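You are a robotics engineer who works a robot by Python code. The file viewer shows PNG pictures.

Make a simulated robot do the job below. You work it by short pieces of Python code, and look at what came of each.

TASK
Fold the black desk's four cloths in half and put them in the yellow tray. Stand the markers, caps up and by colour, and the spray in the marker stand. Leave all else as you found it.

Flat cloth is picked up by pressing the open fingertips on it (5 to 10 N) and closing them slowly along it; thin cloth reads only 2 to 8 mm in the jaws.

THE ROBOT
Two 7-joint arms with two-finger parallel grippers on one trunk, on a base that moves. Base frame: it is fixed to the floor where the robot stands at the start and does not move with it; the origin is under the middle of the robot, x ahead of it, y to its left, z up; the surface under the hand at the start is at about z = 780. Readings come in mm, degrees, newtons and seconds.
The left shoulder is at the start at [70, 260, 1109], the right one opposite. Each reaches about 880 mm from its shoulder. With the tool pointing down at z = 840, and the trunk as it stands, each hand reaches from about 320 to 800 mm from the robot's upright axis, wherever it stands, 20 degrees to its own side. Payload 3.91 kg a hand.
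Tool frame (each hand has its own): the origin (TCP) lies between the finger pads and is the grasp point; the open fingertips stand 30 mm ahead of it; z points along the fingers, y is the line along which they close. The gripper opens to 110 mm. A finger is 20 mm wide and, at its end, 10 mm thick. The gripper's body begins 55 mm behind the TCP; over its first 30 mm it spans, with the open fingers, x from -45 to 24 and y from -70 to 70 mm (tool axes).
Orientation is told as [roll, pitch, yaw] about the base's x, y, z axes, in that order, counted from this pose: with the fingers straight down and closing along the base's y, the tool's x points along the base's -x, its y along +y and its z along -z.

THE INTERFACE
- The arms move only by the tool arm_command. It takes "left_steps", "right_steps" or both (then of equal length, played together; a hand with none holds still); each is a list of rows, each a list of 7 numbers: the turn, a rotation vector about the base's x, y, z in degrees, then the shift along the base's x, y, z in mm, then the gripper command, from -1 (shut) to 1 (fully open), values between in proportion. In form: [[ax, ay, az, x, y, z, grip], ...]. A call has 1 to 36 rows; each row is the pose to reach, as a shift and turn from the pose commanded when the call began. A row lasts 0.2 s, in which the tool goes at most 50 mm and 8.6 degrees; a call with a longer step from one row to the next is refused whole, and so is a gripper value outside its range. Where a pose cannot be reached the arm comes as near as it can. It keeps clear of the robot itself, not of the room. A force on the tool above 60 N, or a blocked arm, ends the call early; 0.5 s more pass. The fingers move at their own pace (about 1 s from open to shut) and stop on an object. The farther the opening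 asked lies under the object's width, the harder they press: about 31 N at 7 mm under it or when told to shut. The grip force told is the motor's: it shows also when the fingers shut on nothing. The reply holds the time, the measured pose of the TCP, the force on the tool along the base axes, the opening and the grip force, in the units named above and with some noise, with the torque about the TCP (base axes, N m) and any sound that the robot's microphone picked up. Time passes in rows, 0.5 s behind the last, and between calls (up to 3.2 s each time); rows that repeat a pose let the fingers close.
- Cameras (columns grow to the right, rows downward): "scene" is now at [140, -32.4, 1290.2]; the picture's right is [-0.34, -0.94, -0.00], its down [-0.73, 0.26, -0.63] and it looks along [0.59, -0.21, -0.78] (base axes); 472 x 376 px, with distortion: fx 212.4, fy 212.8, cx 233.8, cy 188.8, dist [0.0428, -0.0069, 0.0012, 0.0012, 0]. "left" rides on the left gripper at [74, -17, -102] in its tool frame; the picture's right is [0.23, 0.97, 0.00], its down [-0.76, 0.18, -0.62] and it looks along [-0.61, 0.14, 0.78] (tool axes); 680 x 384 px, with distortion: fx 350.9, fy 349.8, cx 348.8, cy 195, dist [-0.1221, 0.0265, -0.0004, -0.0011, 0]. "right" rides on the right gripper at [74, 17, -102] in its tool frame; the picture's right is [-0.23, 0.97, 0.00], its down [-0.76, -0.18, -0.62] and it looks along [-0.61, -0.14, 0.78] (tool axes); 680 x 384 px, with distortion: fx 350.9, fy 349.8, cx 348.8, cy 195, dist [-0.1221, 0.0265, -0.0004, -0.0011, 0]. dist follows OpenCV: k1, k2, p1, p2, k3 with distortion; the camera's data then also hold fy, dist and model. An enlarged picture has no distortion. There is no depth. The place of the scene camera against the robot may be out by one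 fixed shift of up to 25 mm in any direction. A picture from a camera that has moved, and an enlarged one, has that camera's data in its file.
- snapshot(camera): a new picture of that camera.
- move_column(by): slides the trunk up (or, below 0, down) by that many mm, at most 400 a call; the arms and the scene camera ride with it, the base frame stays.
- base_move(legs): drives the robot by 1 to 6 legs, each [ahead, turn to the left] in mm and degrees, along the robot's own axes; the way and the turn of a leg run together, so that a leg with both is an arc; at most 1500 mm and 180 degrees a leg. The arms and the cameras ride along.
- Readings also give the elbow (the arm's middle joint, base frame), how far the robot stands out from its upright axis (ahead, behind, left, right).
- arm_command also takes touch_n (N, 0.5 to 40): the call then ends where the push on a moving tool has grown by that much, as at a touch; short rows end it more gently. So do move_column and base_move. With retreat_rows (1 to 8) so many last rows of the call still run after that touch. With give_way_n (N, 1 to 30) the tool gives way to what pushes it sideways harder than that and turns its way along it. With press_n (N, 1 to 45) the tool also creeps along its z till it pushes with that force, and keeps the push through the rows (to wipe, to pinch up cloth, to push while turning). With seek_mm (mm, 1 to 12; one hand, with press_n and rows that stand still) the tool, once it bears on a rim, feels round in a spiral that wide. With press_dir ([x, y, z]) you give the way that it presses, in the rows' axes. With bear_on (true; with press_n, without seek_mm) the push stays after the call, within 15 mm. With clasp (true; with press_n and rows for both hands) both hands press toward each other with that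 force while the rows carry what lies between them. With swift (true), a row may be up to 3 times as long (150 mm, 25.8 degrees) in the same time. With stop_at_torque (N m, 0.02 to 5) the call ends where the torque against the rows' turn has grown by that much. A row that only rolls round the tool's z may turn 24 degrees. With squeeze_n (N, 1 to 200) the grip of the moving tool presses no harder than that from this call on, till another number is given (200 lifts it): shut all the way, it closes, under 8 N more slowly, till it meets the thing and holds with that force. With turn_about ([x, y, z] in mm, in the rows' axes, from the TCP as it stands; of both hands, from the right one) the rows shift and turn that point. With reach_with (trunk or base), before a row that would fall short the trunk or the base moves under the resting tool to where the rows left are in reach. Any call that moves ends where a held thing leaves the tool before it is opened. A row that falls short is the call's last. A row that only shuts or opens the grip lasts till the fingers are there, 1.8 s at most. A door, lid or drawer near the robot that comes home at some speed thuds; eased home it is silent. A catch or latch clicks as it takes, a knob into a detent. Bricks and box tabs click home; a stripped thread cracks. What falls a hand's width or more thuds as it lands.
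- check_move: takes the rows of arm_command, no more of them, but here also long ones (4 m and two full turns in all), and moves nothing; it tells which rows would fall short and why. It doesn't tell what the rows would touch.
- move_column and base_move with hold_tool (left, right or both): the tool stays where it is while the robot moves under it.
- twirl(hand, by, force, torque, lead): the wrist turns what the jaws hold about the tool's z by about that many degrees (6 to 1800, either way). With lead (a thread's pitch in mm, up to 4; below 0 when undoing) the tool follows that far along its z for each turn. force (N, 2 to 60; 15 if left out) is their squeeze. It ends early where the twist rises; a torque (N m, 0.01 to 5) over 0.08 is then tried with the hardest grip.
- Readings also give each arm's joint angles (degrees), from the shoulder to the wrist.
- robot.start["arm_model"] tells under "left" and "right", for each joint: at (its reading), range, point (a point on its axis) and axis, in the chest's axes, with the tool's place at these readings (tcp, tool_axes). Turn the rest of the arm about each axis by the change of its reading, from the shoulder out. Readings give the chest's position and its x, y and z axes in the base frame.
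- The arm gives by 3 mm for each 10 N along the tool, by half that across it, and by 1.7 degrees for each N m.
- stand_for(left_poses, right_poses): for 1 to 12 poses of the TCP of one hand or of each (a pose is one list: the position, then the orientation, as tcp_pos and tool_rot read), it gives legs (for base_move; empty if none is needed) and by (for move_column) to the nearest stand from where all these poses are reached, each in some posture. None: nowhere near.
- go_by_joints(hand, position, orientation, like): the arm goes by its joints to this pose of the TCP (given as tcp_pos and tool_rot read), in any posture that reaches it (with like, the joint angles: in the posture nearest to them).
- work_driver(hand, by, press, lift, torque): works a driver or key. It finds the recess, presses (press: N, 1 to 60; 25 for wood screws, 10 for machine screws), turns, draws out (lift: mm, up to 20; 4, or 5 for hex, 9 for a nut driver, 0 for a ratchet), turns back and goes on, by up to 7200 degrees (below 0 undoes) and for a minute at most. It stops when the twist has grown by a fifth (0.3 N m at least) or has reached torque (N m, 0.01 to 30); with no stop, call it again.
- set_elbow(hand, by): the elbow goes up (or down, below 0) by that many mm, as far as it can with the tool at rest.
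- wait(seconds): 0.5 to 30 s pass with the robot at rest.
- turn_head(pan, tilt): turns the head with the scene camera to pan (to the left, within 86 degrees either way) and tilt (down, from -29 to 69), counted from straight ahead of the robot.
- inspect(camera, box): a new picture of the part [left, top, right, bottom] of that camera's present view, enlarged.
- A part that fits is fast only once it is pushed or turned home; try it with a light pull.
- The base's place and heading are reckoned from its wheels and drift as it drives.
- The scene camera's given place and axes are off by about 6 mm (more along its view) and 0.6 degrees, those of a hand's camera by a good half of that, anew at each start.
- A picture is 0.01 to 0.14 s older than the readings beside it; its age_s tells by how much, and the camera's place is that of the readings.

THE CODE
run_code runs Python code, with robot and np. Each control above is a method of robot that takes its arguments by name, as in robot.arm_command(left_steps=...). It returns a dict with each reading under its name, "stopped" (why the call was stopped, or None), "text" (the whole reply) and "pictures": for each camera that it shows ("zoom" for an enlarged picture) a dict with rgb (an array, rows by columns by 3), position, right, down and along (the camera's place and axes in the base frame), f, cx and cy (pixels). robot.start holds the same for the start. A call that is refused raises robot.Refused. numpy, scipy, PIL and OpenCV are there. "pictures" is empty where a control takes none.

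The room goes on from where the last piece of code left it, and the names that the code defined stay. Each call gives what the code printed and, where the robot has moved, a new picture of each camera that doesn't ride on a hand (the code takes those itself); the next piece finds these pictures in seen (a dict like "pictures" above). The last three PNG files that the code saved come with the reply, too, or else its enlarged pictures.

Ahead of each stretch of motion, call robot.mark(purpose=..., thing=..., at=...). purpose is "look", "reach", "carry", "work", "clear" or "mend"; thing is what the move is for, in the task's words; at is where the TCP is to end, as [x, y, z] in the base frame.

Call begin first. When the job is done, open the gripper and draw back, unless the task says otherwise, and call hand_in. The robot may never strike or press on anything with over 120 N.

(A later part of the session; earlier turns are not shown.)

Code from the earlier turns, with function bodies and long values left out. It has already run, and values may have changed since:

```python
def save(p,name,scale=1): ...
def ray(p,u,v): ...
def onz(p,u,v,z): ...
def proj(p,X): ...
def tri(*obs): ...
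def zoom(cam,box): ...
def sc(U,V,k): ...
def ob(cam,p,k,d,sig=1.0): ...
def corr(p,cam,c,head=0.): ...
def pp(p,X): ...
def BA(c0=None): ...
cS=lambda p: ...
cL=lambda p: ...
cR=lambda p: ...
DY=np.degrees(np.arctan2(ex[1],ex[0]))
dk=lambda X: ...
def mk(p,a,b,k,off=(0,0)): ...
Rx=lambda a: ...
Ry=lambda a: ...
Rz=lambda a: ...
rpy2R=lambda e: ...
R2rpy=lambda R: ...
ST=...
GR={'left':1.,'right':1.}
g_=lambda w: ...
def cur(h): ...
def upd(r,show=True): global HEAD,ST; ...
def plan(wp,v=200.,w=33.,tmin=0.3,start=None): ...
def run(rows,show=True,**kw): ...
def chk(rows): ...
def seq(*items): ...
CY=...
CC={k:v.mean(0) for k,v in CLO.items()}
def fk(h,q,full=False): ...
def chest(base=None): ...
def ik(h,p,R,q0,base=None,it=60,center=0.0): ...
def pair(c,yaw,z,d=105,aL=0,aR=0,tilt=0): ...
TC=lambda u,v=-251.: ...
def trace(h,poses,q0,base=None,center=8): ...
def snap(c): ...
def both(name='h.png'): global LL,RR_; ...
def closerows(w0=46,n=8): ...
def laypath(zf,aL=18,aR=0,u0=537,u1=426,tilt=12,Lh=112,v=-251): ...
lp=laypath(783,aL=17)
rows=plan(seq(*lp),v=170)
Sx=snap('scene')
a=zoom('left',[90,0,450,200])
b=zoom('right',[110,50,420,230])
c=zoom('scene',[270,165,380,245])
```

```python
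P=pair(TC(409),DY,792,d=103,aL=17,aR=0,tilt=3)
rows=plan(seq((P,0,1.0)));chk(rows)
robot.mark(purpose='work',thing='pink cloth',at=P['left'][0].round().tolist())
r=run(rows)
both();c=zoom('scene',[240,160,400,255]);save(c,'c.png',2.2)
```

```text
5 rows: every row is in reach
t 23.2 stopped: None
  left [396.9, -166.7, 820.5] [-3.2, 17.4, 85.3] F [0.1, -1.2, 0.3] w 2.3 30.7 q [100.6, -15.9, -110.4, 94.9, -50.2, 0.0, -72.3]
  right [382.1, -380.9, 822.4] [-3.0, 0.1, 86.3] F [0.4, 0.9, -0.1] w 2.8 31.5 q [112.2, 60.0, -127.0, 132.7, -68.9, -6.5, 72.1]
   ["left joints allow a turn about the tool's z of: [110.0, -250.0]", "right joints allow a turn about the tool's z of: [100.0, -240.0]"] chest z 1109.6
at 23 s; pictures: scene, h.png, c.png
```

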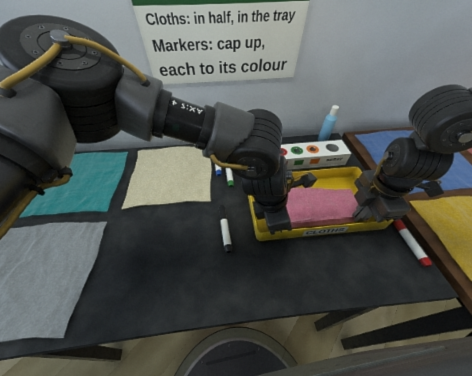

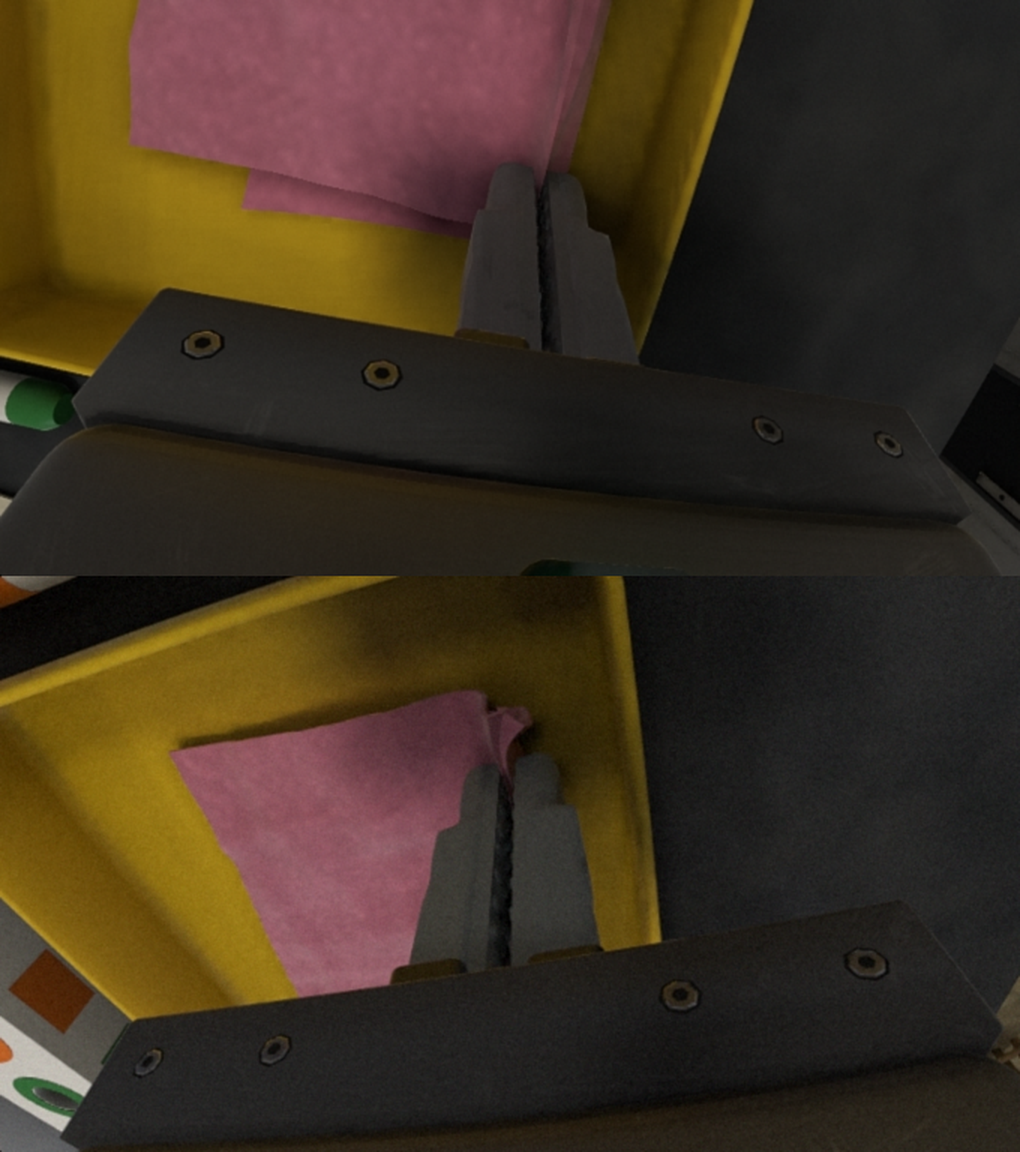

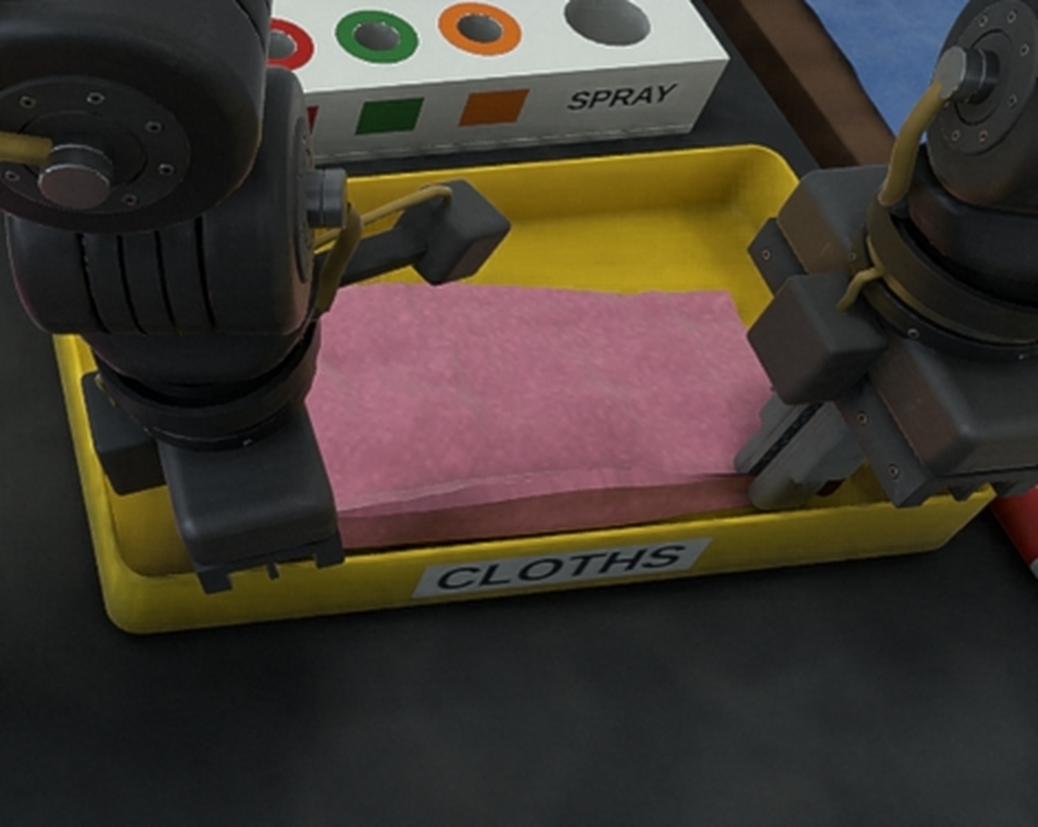

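```python
T=lambda u,z,t=0,aL=17:pair(TC(u),DY,z,d=103,aL=aL,aR=0,tilt=t)
items=[(T(405,860),0,0.6),(T(400,916),0,0.7),(T(406,904),0,0.6),(T(428,885),0,0.5),(T(467,850),0,0.6),(T(503,815),0,0.6),(T(521,796),0,0.6)]
rows=plan(seq(*items));rr=chk(rows)
if 'every row' in rr['text']:
    robot.mark(purpose='mend',thing='pink cloth',at=items[-1][0]['left'][0].round().tolist())
    r=run(rows)
    both();c=zoom('scene',[240,150,400,255]);save(c,'c.png',2.2)
```

```text
21 rows: every row is in reach
t 28.0 stopped: None
  left [510.2, -174.8, 824.8] [-0.2, 16.8, 85.8] F [0.0, -1.4, 0.1] w 2.3 30.8 q [99.3, -18.7, -115.7, 66.4, -48.8, 20.3, -91.0]
  right [495.7, -389.2, 825.2] [-0.4, 0.1, 85.8] F [0.0, 1.4, 0.2] w 2.8 30.9 q [110.3, 48.7, -127.7, 105.5, -65.2, 6.7, 58.1]
   ["left joints allow a turn about the tool's z of: [100.0, -290.0]", "right joints allow a turn about the tool's z of: [110.0, -230.0]"] chest z 1109.4
at 28 s; pictures: scene, h.png, c.png
```

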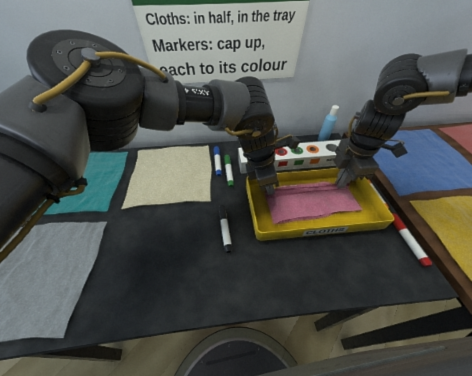

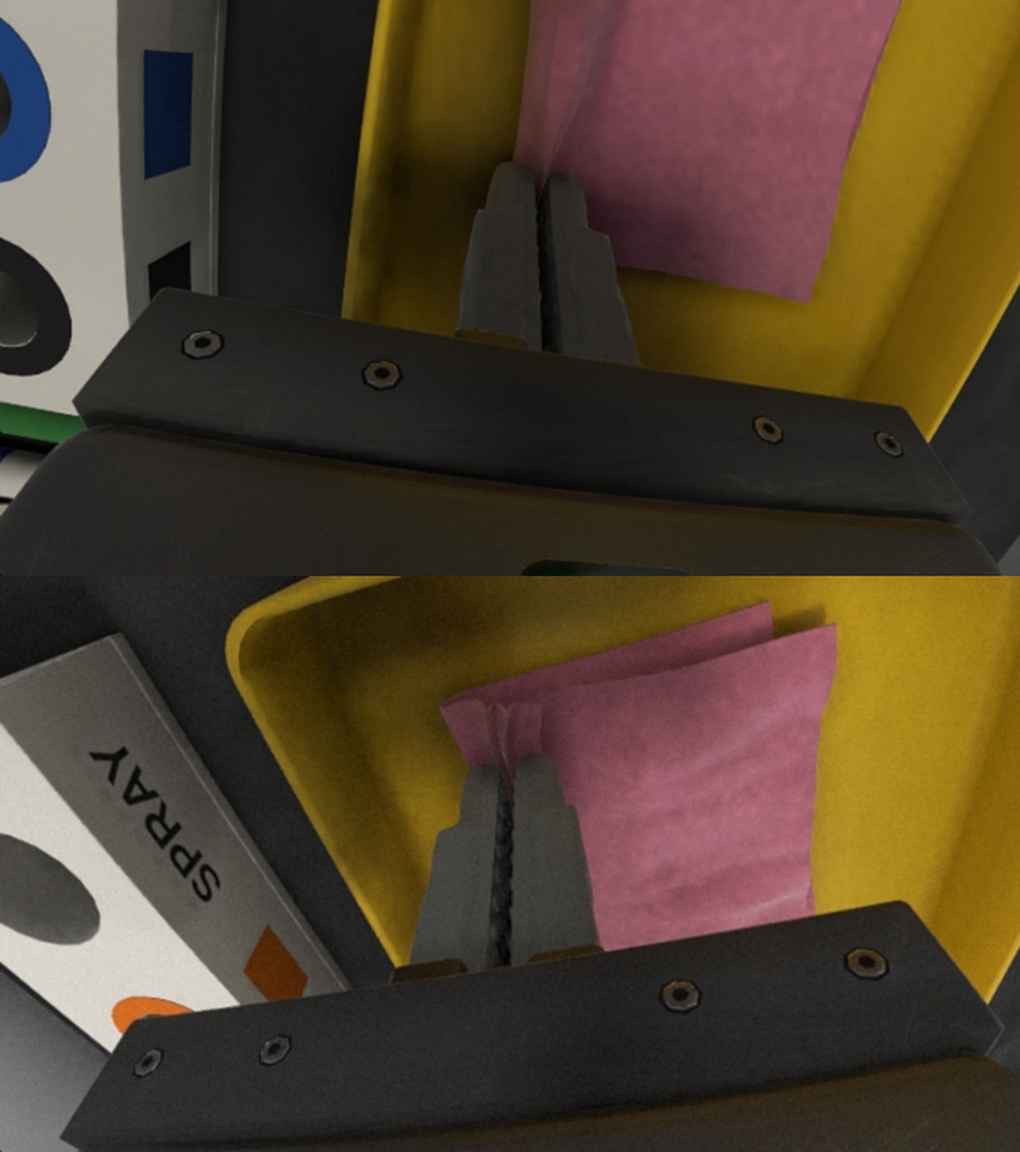

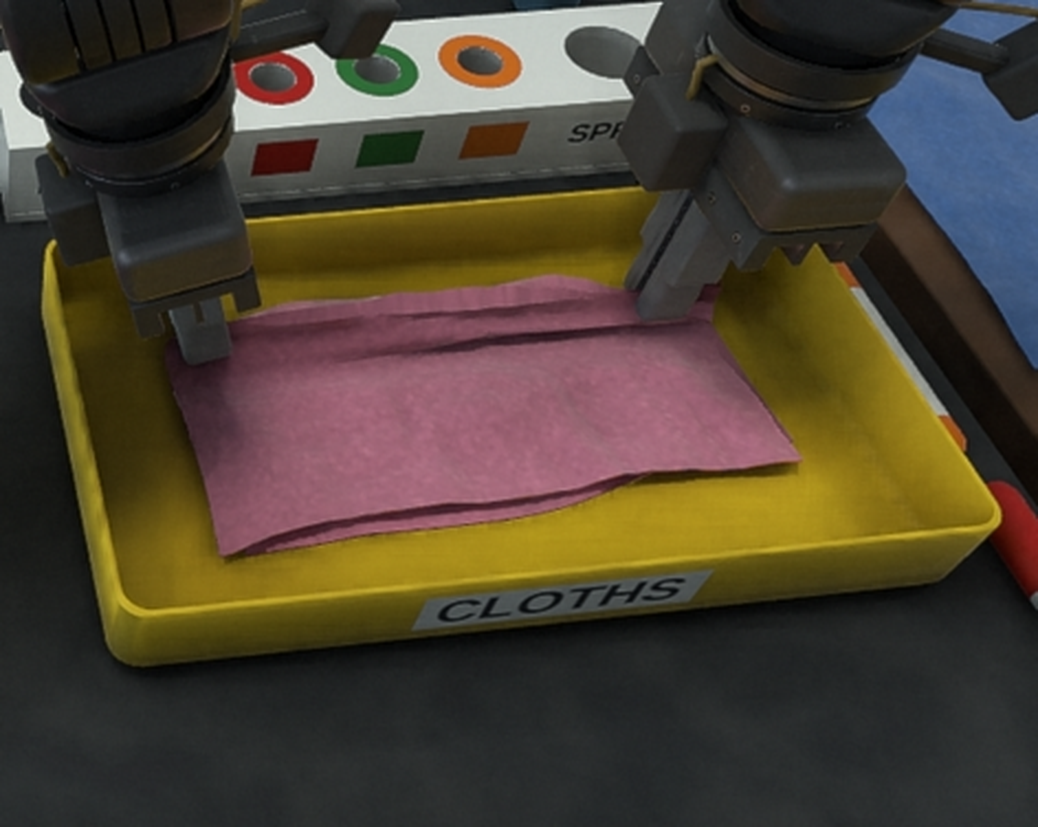

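```python
items=[(T(522,797),24,0.9),(T(526,830),26,0.6),(pair(TC(535,-225),DY,885,d=103,aL=14),40,0.6)]
rows=plan(seq(*items));rr=chk(rows)
robot.mark(purpose='clear',thing='pink cloth',at=items[-1][0]['left'][0].round().tolist())
r=run(rows)
both();c=zoom('scene',[240,150,400,255]);save(c,'c.png',2.2)
```

```text
11 rows: every row is in reach
t 30.8 stopped: None
  left [526.1, -151.2, 913.9] [0.0, 14.0, 86.0] F [0.1, -0.3, -0.3] w 40.2 0.1 q [109.6, -16.5, -112.8, 67.1, -54.7, 29.6, -91.6]
  right [511.1, -364.0, 915.0] [0.2, -0.2, 86.2] F [0.0, -0.1, -0.1] w 39.8 0.1 q [118.8, 45.1, -122.7, 104.4, -73.9, 16.7, 59.7]
   ["left joints allow a turn about the tool's z of: [100.0, -280.0]", "right joints allow a turn about the tool's z of: [110.0, -230.0]"] chest z 1109.4
at 31 s; pictures: scene, h.png, c.png
```

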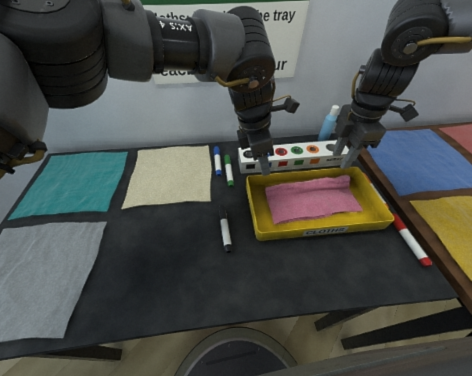

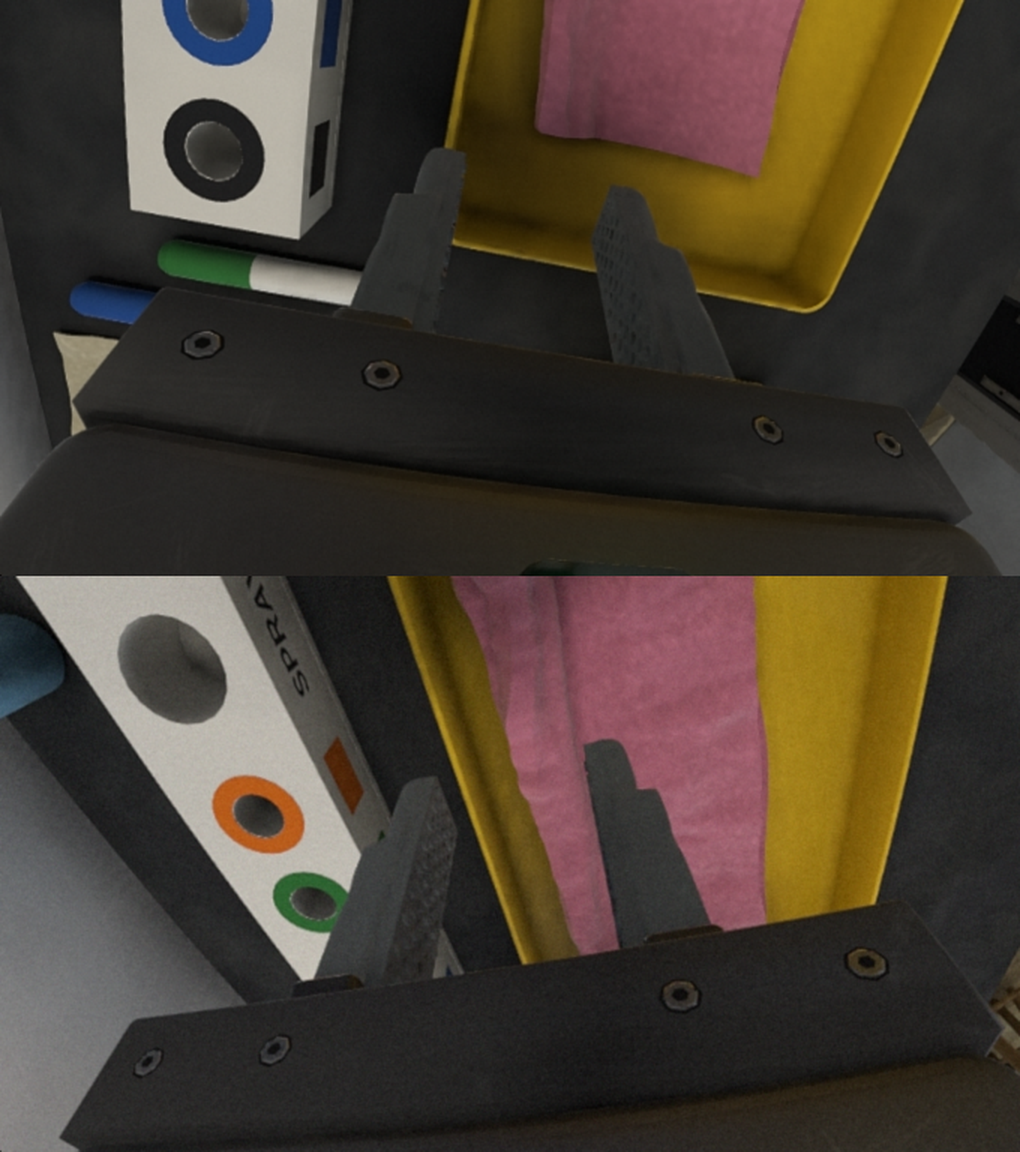

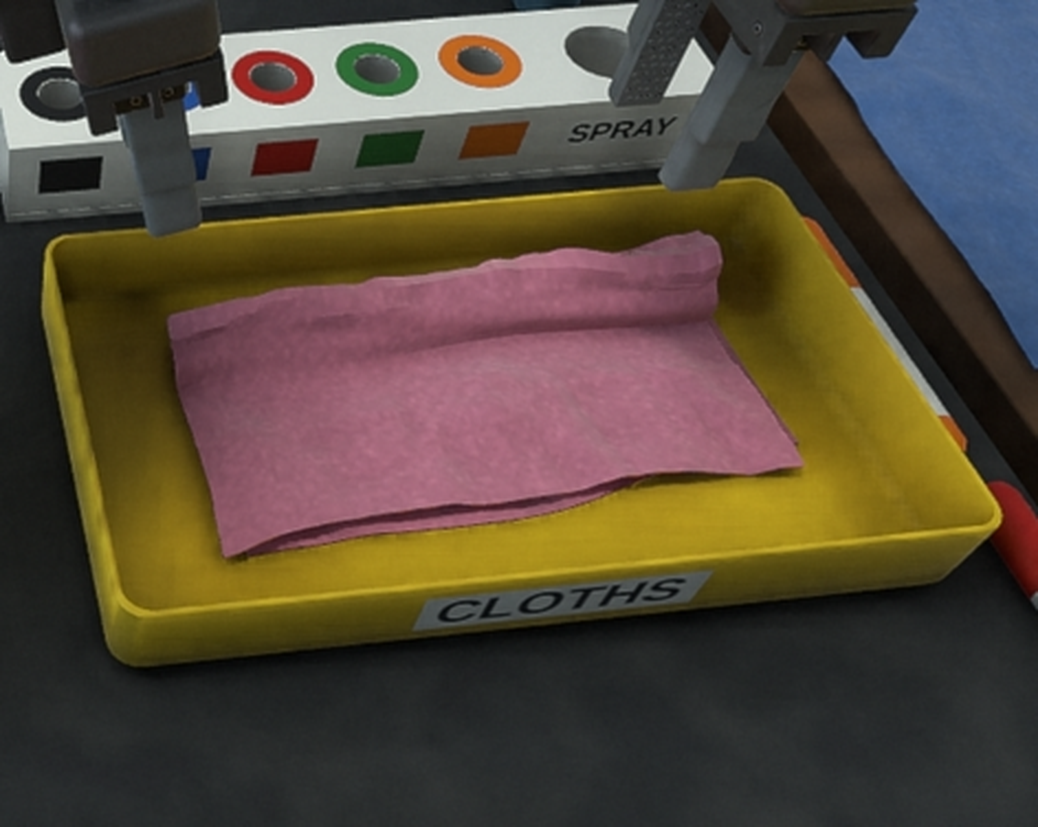

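```python
k='cream';cc=CC[k]+Rz(CY[k]).apply([7,0,0])
for aR in (0,6,12):
    P=pair(cc,CY[k],788,d=103,aR=aR)
    items=[(pair(cc+np.array([-25,-70,0]),CY[k],875,d=103,aL=3,aR=aR*.8),46),(pair(cc,CY[k],820,d=103,aR=aR),46,0.6),(P,46,0.6)]
    rows=plan(seq(*items));rr=chk(rows)
    if 'every row' in rr['text']: break
print(aR)
if 'every row' in rr['text']:
    robot.mark(purpose='reach',thing='cream cloth',at=P['left'][0].round().tolist())
    r=run(rows);both()
```

```text
15 rows: every row is in reach
0
t 34.3 stopped: None
  left [667.1, 212.0, 817.7] [0.1, 0.0, 85.8] F [0.0, -0.2, -0.1] w 46.2 0.0 q [99.7, 8.8, -129.3, 55.0, -63.0, 28.9, -134.4]
  right [651.6, 6.1, 818.4] [0.2, 0.2, 85.8] F [0.0, 0.0, -0.1] w 45.8 0.2 q [95.3, -22.3, -143.7, 30.5, -58.9, 48.9, 68.8]
   ["left joints allow a turn about the tool's z of: [50.0, -320.0]", "right joints allow a turn about the tool's z of: [110.0, -250.0]"] chest z 1109.1
at 34 s; pictures: scene, h.png
```

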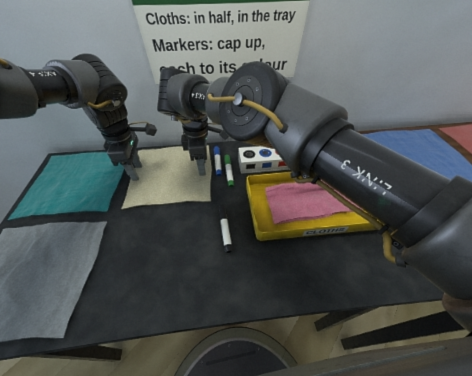

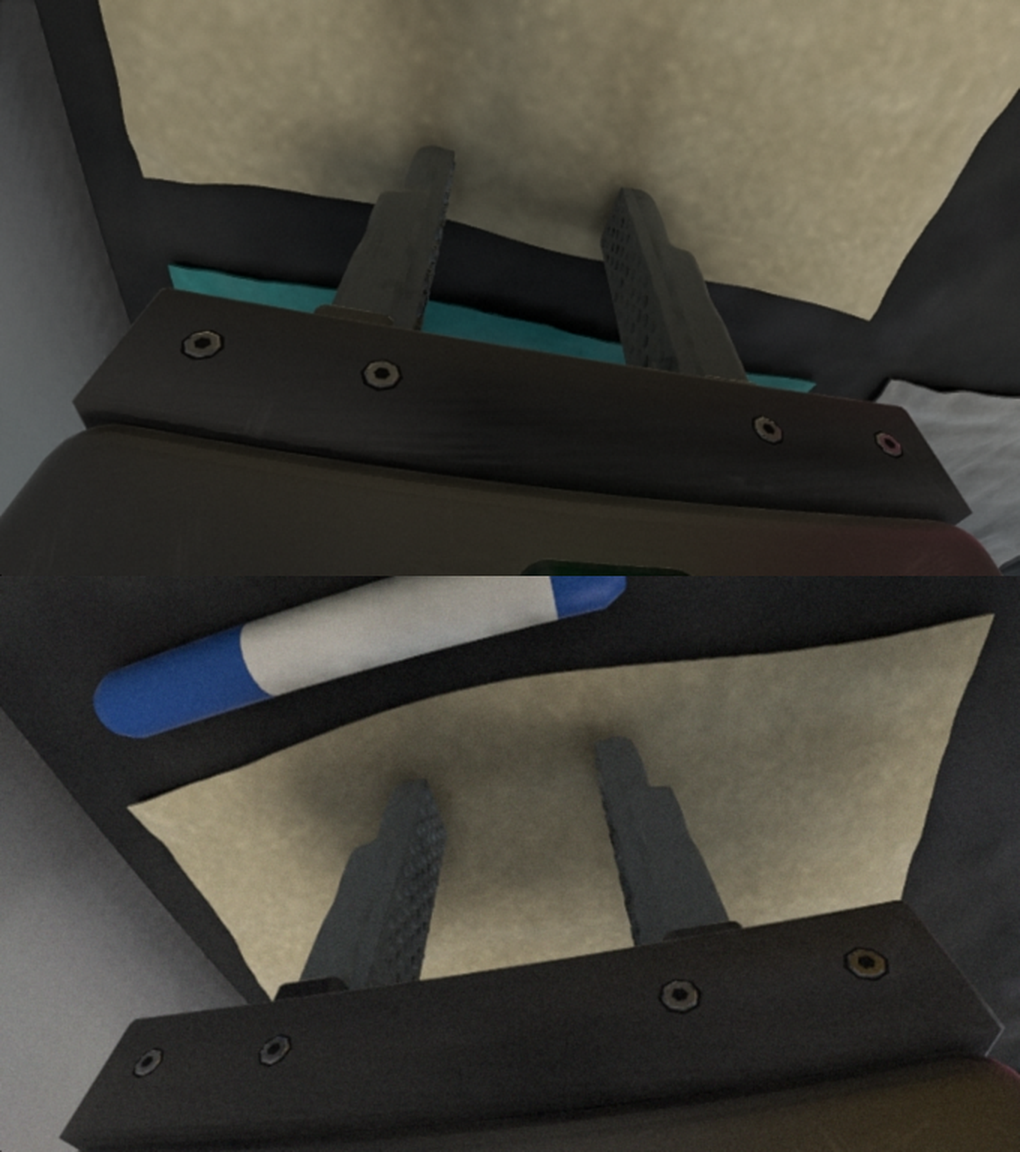

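```python
def lens(a,b,yaw):
    e=Rz(yaw).apply([1,0,0])
    for h,p,q in (('left',cL(LL),a),('right',cR(RR_),[(u,v-576) for u,v in b])):
        X=[onz(p,*sc(*c,1.5),784) for c in q];t=cur(h)[0]+cur(h)[1].apply([0,0,30])
        print(h,'far',round((X[0]-t)@e,1),'near',round((t-X[1])@e,1),X)
lens([(143,178),(871,321)],[(128,806),(993,614)],CY['cream'])
def pinch(name):
    robot.mark(purpose='work',thing=name,at=[ST['left_tcp_pos'][0],ST['left_tcp_pos'][1],812])
    run({h+'_steps':[[0,0,0,0,0,-min(3,1.5*(i+1)),GR[h]] for i in range(4)] for h in ('left','right')},press_n=7)
    if min(ST['left_wrist_force'][2],ST['right_wrist_force'][2])>4: run(closerows(),press_n=7)
    both()
pinch('cream cloth')
```

```text
left far 116.2 near 135.7 [array([784.3, 222.4, 784. ]), array([533.3, 243. , 784. ])]
right far 120.6 near 132.9 [array([770. , -25.6, 784. ]), array([517.2,  -7. , 784. ])]
t 35.8 stopped: None
  left [667.1, 211.7, 811.6] [-0.1, 0.2, 85.8] F [1.2, 0.5, 7.9] w 45.1 0.1 q [98.9, 8.7, -129.5, 54.2, -62.3, 28.8, -134.5]
  right [651.2, 5.7, 811.7] [0.0, 0.2, 85.8] F [0.2, 0.3, 7.5] w 45.5 0.0 q [94.3, -22.5, -144.5, 29.7, -58.1, 48.9, 69.1]
   ["left joints allow a turn about the tool's z of: [50.0, -320.0]", "right joints allow a turn about the tool's z of: [110.0, -250.0]"] chest z 1109.2
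t 44.0 stopped: None
  left [666.0, 210.8, 811.7] [0.1, -0.1, 86.0] F [-0.7, 0.8, 7.0] w 6.4 7.0 q [98.9, 8.4, -129.6, 54.0, -62.6, 29.0, -134.3]
  right [649.9, 5.7, 811.8] [-0.1, -0.1, 85.6] F [-1.3, 0.5, 7.1] w 8.5 14.3 q [94.5, -21.8, -142.6, 30.6, -58.9, 47.2, 68.7]
   ["left joints allow a turn about the tool's z of: [50.0, -320.0]", "right joints allow a turn about the tool's z of: [110.0, -250.0]"] chest z 1109.1
at 44 s; pictures: scene, h.png
```

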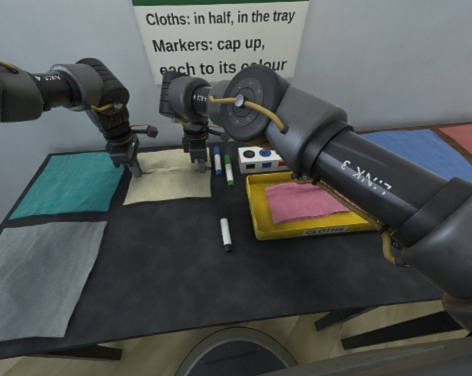

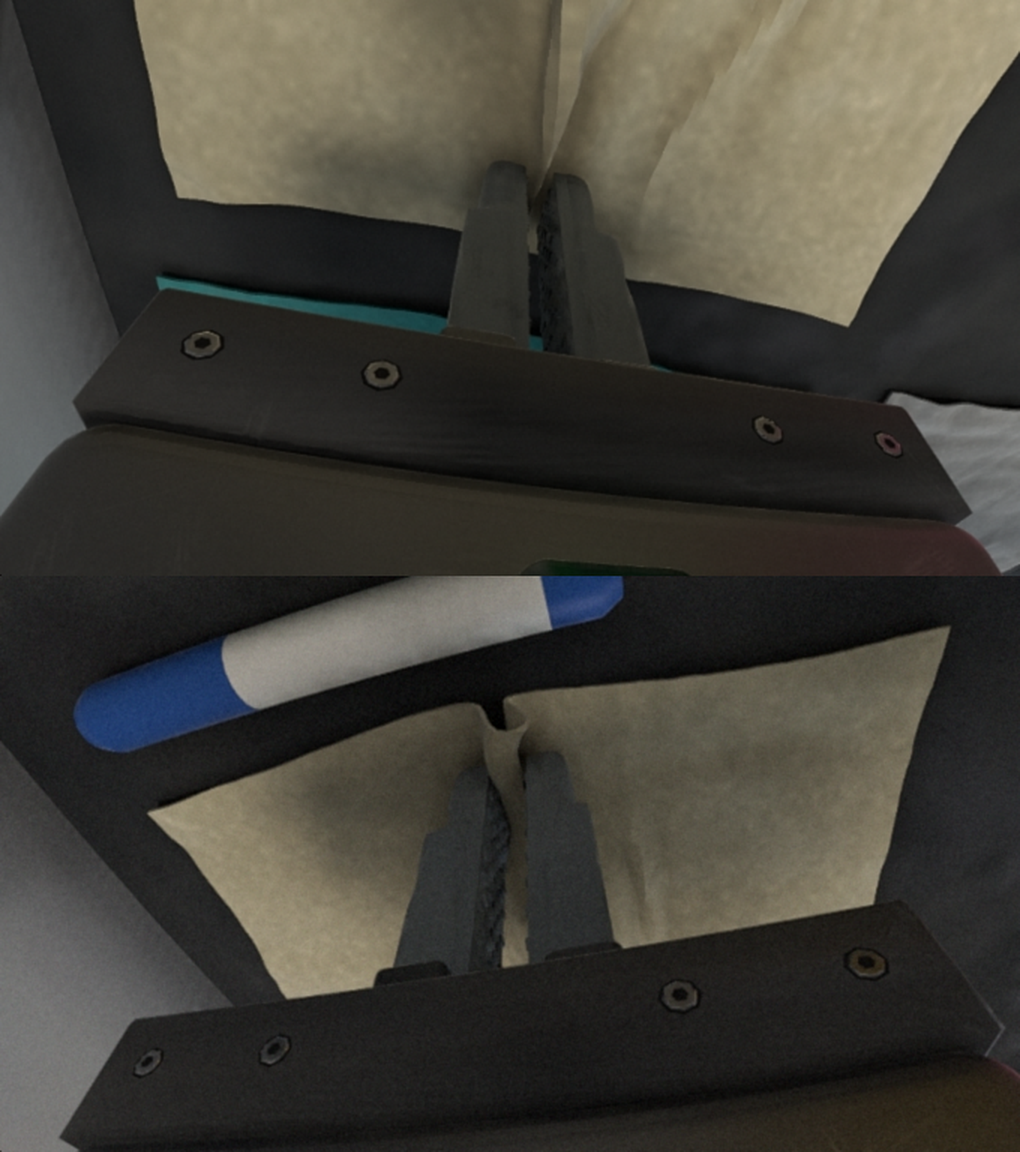

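```python
print(ST['text'][-600:])
r=upd(robot.wait(seconds=0.5));both()
```

```text
rce: [-1.42, 0.48, 7.04]
right_moment: [-0.03, 0.06, 0.0]
right_grip_width: 8.5
right_gripper_force: 14.3
right_joint angles: [94.5, -21.8, -142.6, 30.6, -58.9, 47.2, 68.7]
right_elbow: [415.0, -102.0, 1112.0]
left joints allow a turn about the tool's z of: [50.0, -320.0]
right joints allow a turn about the tool's z of: [110.0, -250.0]
trunk travel left (down, up): [-619.0, 321.0]
robot x, y, heading: [0.9, 1.7, -0.1]
stands out: [720.0, 280.0, 380.0, 330.0]
chest position: [-1.6, -0.0, 1109.1]
chest axes: [[1.0, 0.0, 0.0017], [0.0, 1.0, 0.0], [-0.0017, 0.0, 1.0]]
head pan, tilt: [-10.0, 50.1]
t 44.5 stopped: None
  left [666.0, 210.8, 811.7] [0.1, -0.1, 86.0] F [-0.8, 0.8, 6.9] w 6.4 6.8 q [98.9, 8.4, -129.6, 54.0, -62.6, 29.0, -134.3]
  right [649.9, 5.7, 811.8] [-0.1, -0.1, 85.6] F [-1.4, 0.5, 7.2] w 8.5 14.7 q [94.5, -21.8, -142.6, 30.6, -58.9, 47.2, 68.7]
   [] chest z 1109.1
at 45 s; pictures: scene, h.png
```

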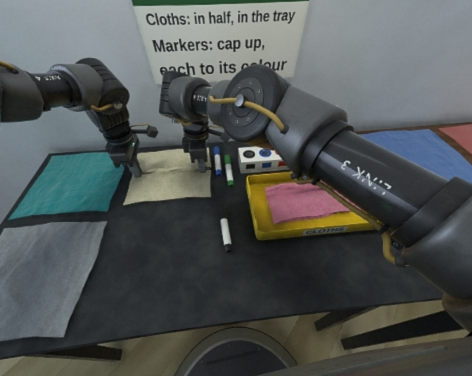

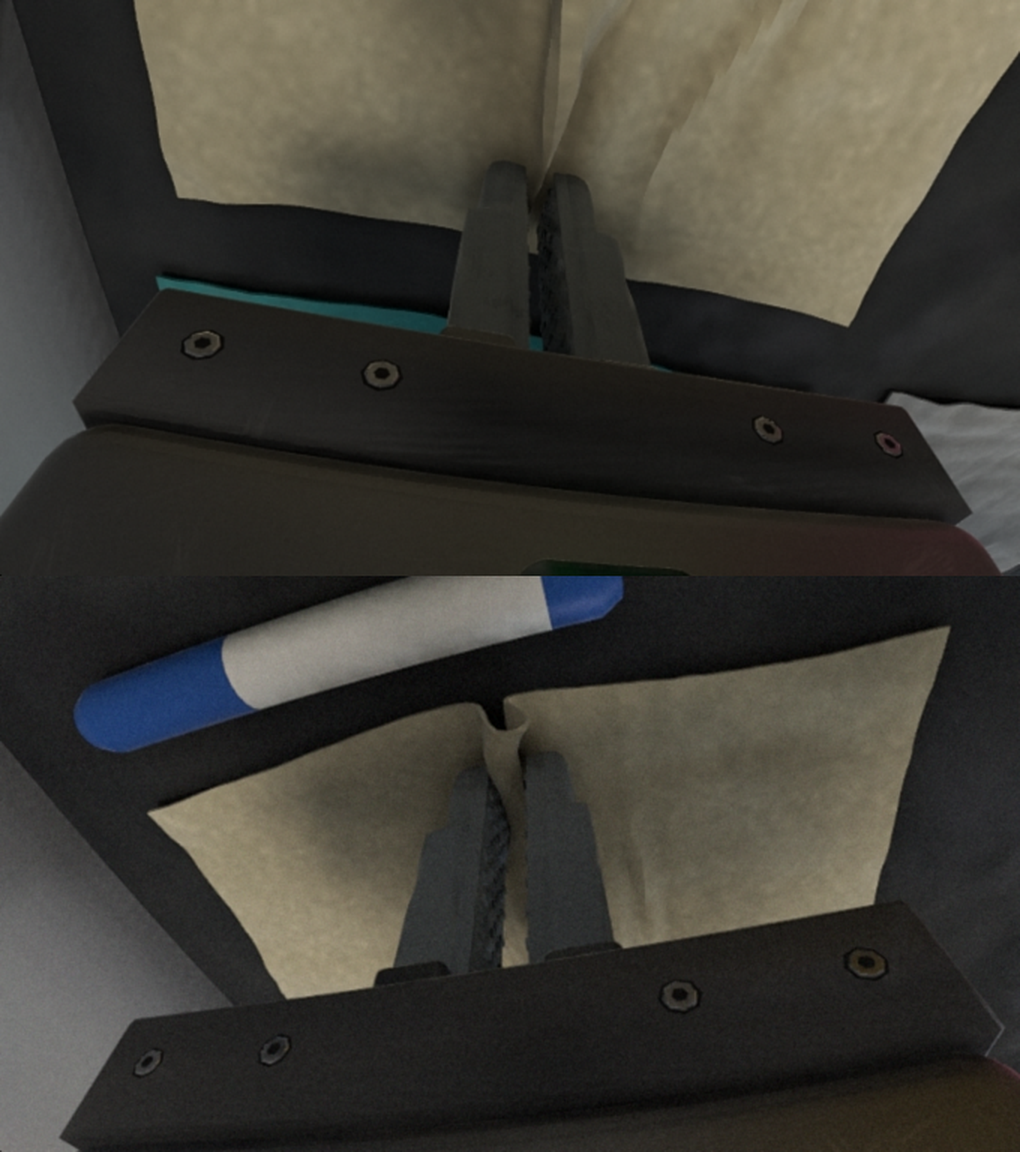

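```python
print(GR)
r=run({h+'_steps':[[0,0,0,0,0,0.6,-1],[0,0,0,0,0,1.0,-1]] for h in ('left','right')});both()
```

```text
{'left': -1.0, 'right': -1.0}
t 45.0 stopped: None
  left [666.2, 210.9, 811.8] [0.2, -0.1, 86.0] F [-1.4, -0.5, 5.9] w 6.2 6.0 q [98.9, 8.4, -129.6, 54.0, -62.6, 29.1, -134.4]
  right [649.9, 5.7, 811.8] [-0.1, -0.1, 85.6] F [-1.4, 0.8, 5.8] w 8.5 15.1 q [94.6, -21.8, -142.5, 30.7, -59.0, 47.2, 68.7]
   ["left joints allow a turn about the tool's z of: [50.0, -320.0]", "right joints allow a turn about the tool's z of: [110.0, -250.0]"] chest z 1109.1
at 45 s; pictures: scene, h.png
```

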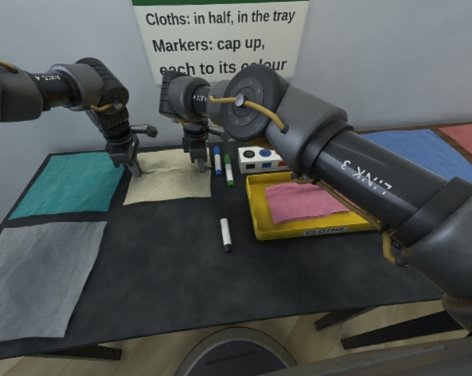

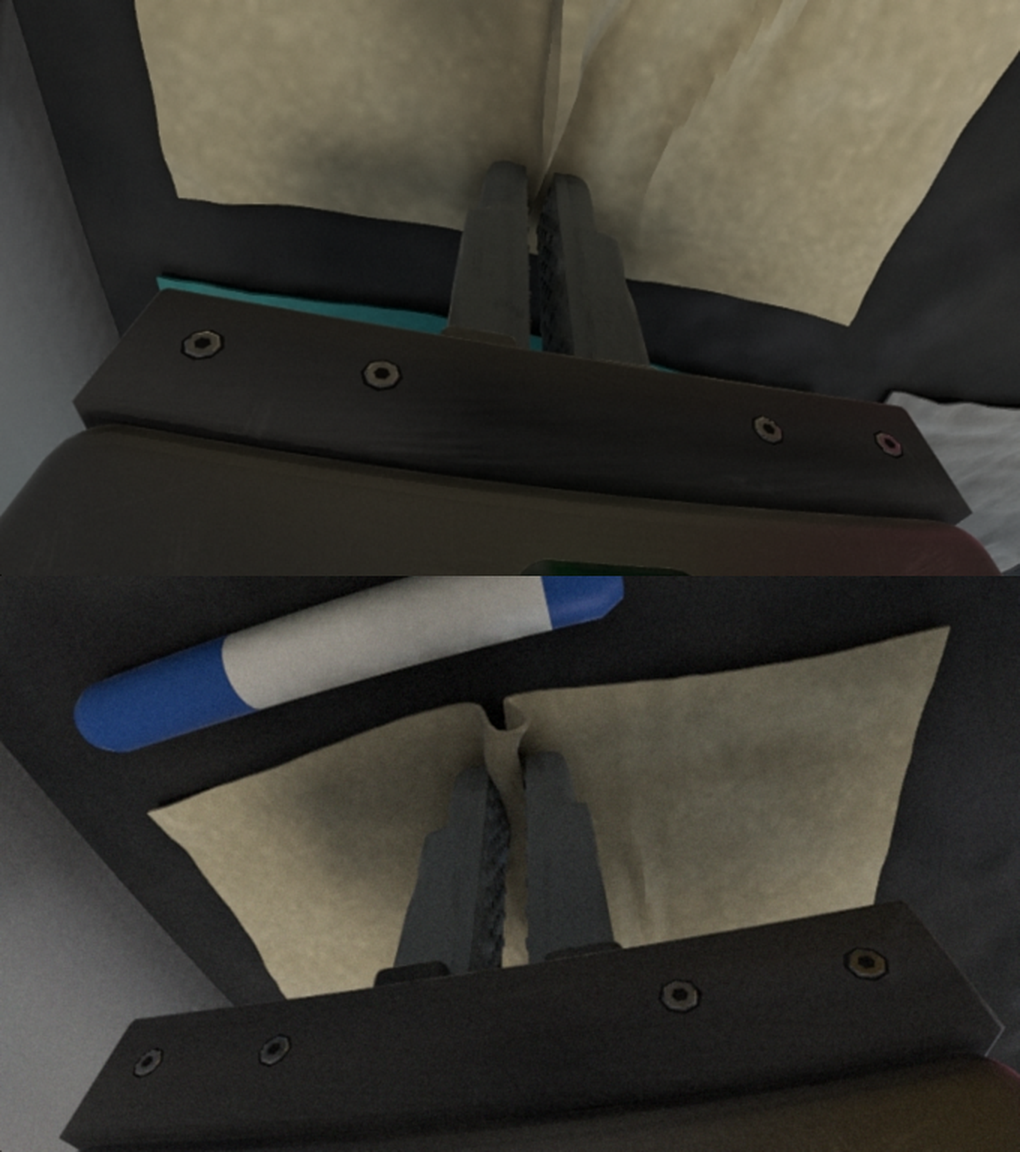

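```python
lens([(177,196),(850,325)],[(148,813),(950,626)],CY['cream'])
P=pair(cc+np.array([-4,0,0]),CY['cream'],812,d=103)
rows=plan(seq((P,0,1.2)))
robot.mark(purpose='work',thing='cream cloth',at=P['left'][0].round().tolist())
r=run(rows);both()
```

```text
left far 102.4 near 122.6 [array([769.7, 222.8, 784. ]), array([545.3, 240.2, 784. ])]
right far 109.4 near 116.0 [array([757.4, -23.8, 784. ]), array([532.5,  -9.7, 784. ])]
t 46.7 stopped: None
  left [664.1, 211.1, 839.7] [-0.2, 0.0, 85.5] F [0.1, -0.4, -0.1] w 2.3 30.7 q [102.3, 9.9, -128.4, 57.9, -64.2, 28.8, -133.9]
  right [649.3, 4.9, 839.7] [0.2, 0.1, 85.6] F [0.0, 0.3, -0.1] w 8.3 14.6 q [98.1, -21.2, -140.3, 32.9, -61.8, 47.7, 67.5]
   ["left joints allow a turn about the tool's z of: [50.0, -320.0]", "right joints allow a turn about the tool's z of: [110.0, -250.0]"] chest z 1109.1
at 47 s; pictures: scene, h.png
```

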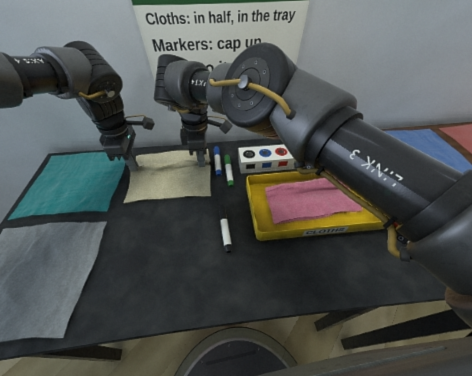

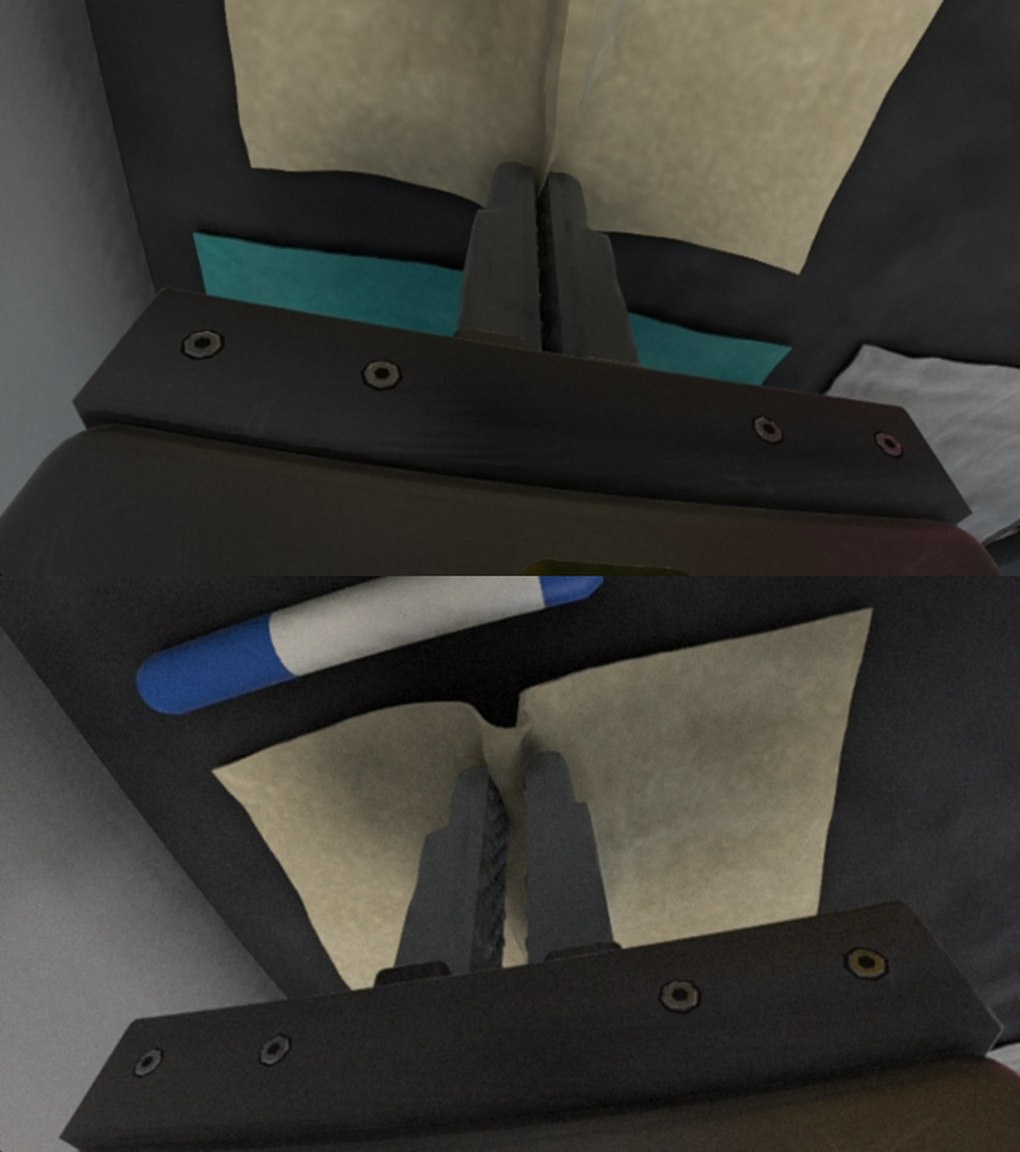

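```python
items=[(pair(cc+np.array([-12,0,0]),CY['cream'],900,d=103),0,0.9),(pair(cc+np.array([-45,-25,0]),CY['cream'],962,d=103,aL=2),0,0.7),
 (pair(TC(548,-215),DY,966,d=103,aL=17),0),(T(544,936,0,19),0,0.7)]
items2=[(T(538,924,0,19),0,0.5),(T(516,905,0,18),0,0.5),(T(477,867),0,0.6),(T(441,828),0,0.6),(T(424,806),0,0.6)]
rows=plan(seq(*items,*items2),v=180);rr=chk(rows)
if 'every row' in rr['text']:
    robot.mark(purpose='carry',thing='cream cloth',at=items2[-1][0]['left'][0].round().tolist())
    r=run(rows)
    both();c=zoom('scene',[240,150,400,255]);save(c,'c.png',2.2)
```

```text
36 rows: every row is in reach
t 54.4 stopped: None
  left [413.0, -168.2, 834.0] [0.0, 17.0, 85.8] F [-0.1, -0.7, 0.1] w 2.3 31.1 q [96.4, -14.0, -102.5, 88.9, -59.2, 3.5, -79.7]
  right [398.2, -381.3, 835.1] [0.0, 0.3, 86.1] F [0.0, 0.3, 0.1] w 8.3 14.0 q [116.4, 56.7, -130.4, 128.1, -67.7, 0.4, 70.4]
   ["left joints allow a turn about the tool's z of: [110.0, -260.0]", "right joints allow a turn about the tool's z of: [100.0, -240.0]"] chest z 1108.4
at 54 s; pictures: scene, h.png, c.png
```

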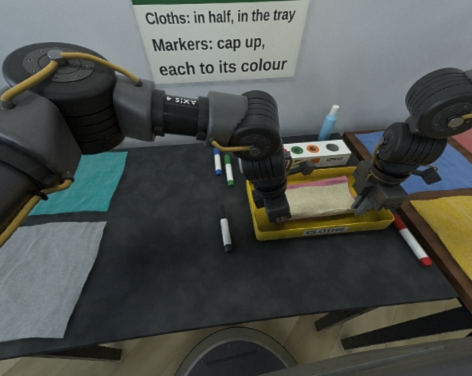

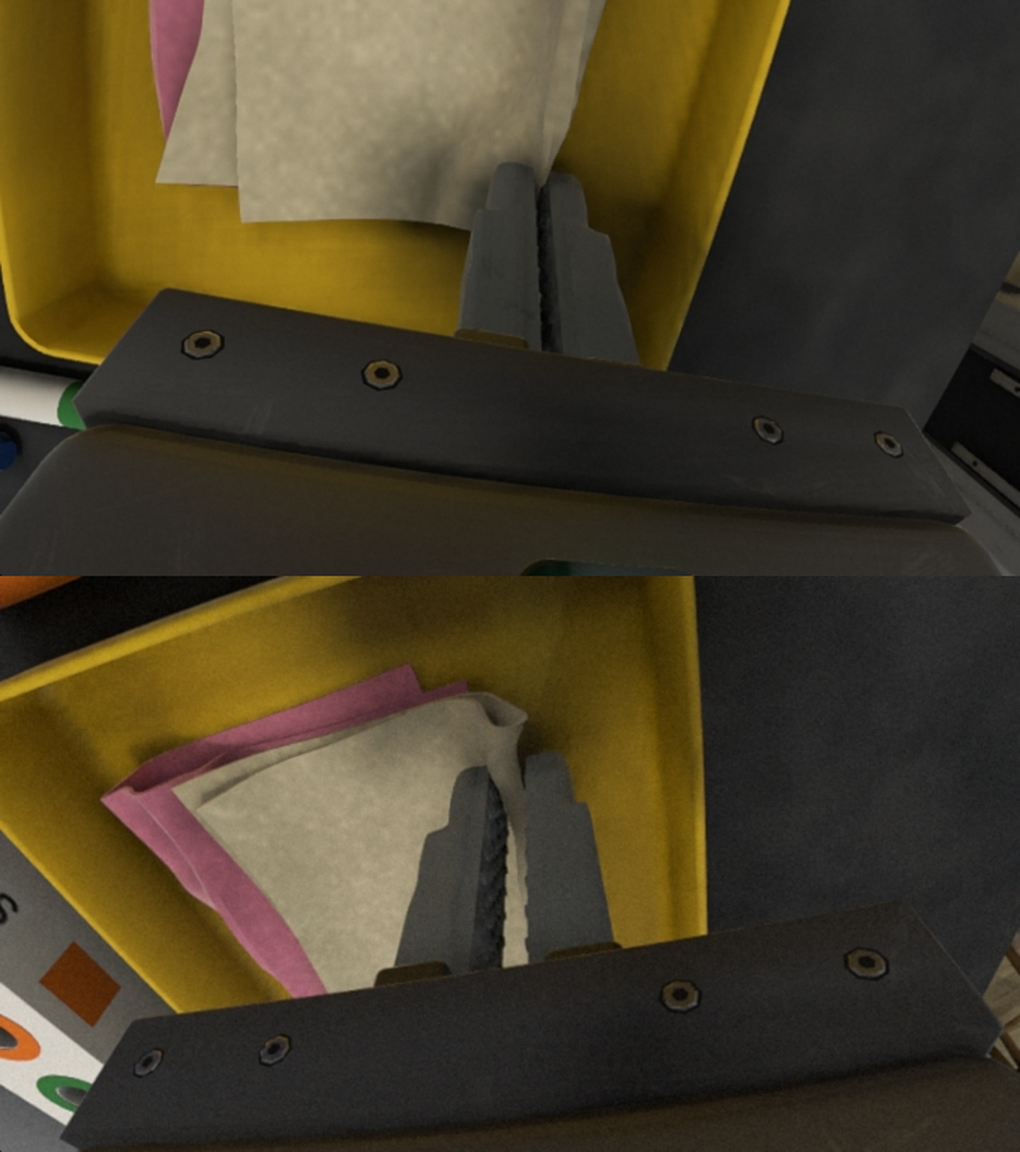

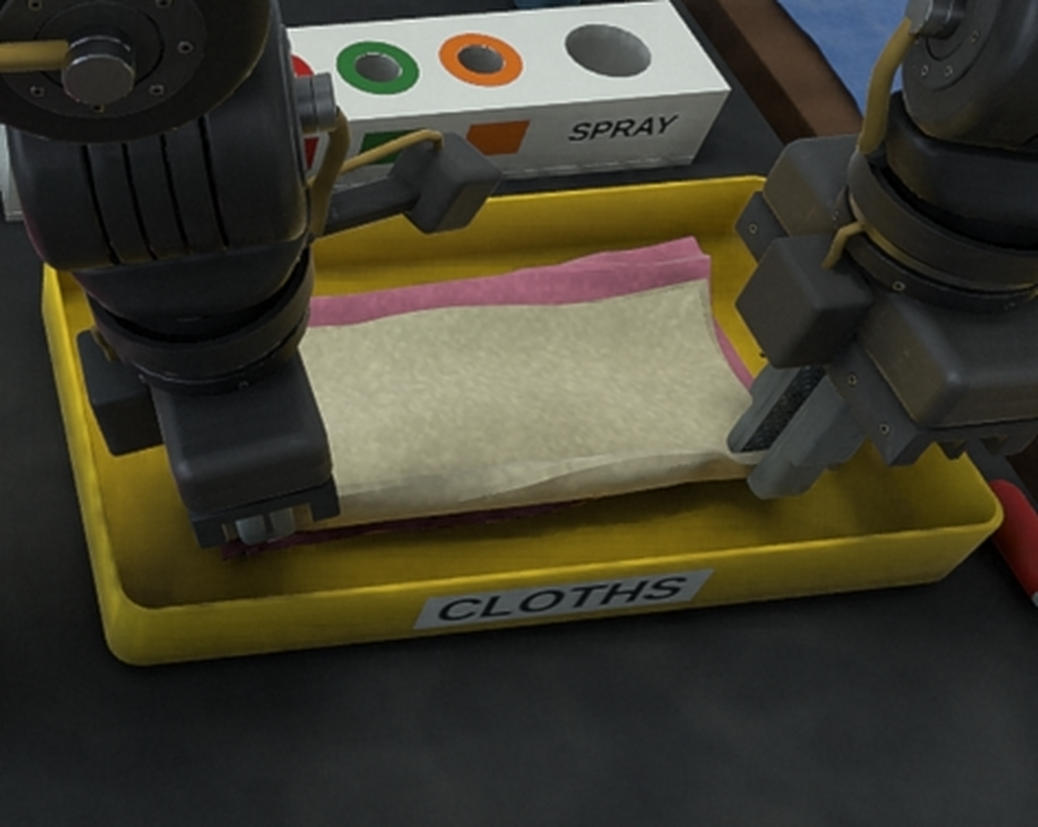

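```python
a=dk(onz(cL(LL),*sc(156,182,1.5),803));b=dk(onz(cL(LL),*sc(241,221,1.5),806));print(a,b,np.linalg.norm((a-b)[:2]))
a=dk(onz(cL(LL),*sc(204,10,1.5),803));b=dk(onz(cL(LL),*sc(233,10,1.5),806));print(a,b)
a=dk(onz(cR(RR_),*sc(173,212,1.5),803));b=dk(onz(cR(RR_),*sc(196,234,1.5),806));print(a,b,np.linalg.norm((a-b)[:2]))
print(tri((cR(RR_),*sc(101,222,1.5)),(cS(c),*sc(694,237,2.2))),tri((cR(RR_),*sc(173,212,1.5)),(cS(c),*sc(709,279,2.2))))
```

```text
[ 532.  -132.9  803. ] [ 505.3 -126.6  806. ] 27.47460832470243
[ 519.3 -181.6  803. ] [ 510.3 -182.7  806. ]
[ 523.1 -378.2  803. ] [ 517.8 -370.8  806. ] 9.105898982886183
(array([ 519.5, -418.6,  804.4]), [0.4, 0.4]) (array([ 495.5, -413.3,  802.8]), [0.4, 0.4])
at 54 s; pictures: none, as the robot has not moved
```

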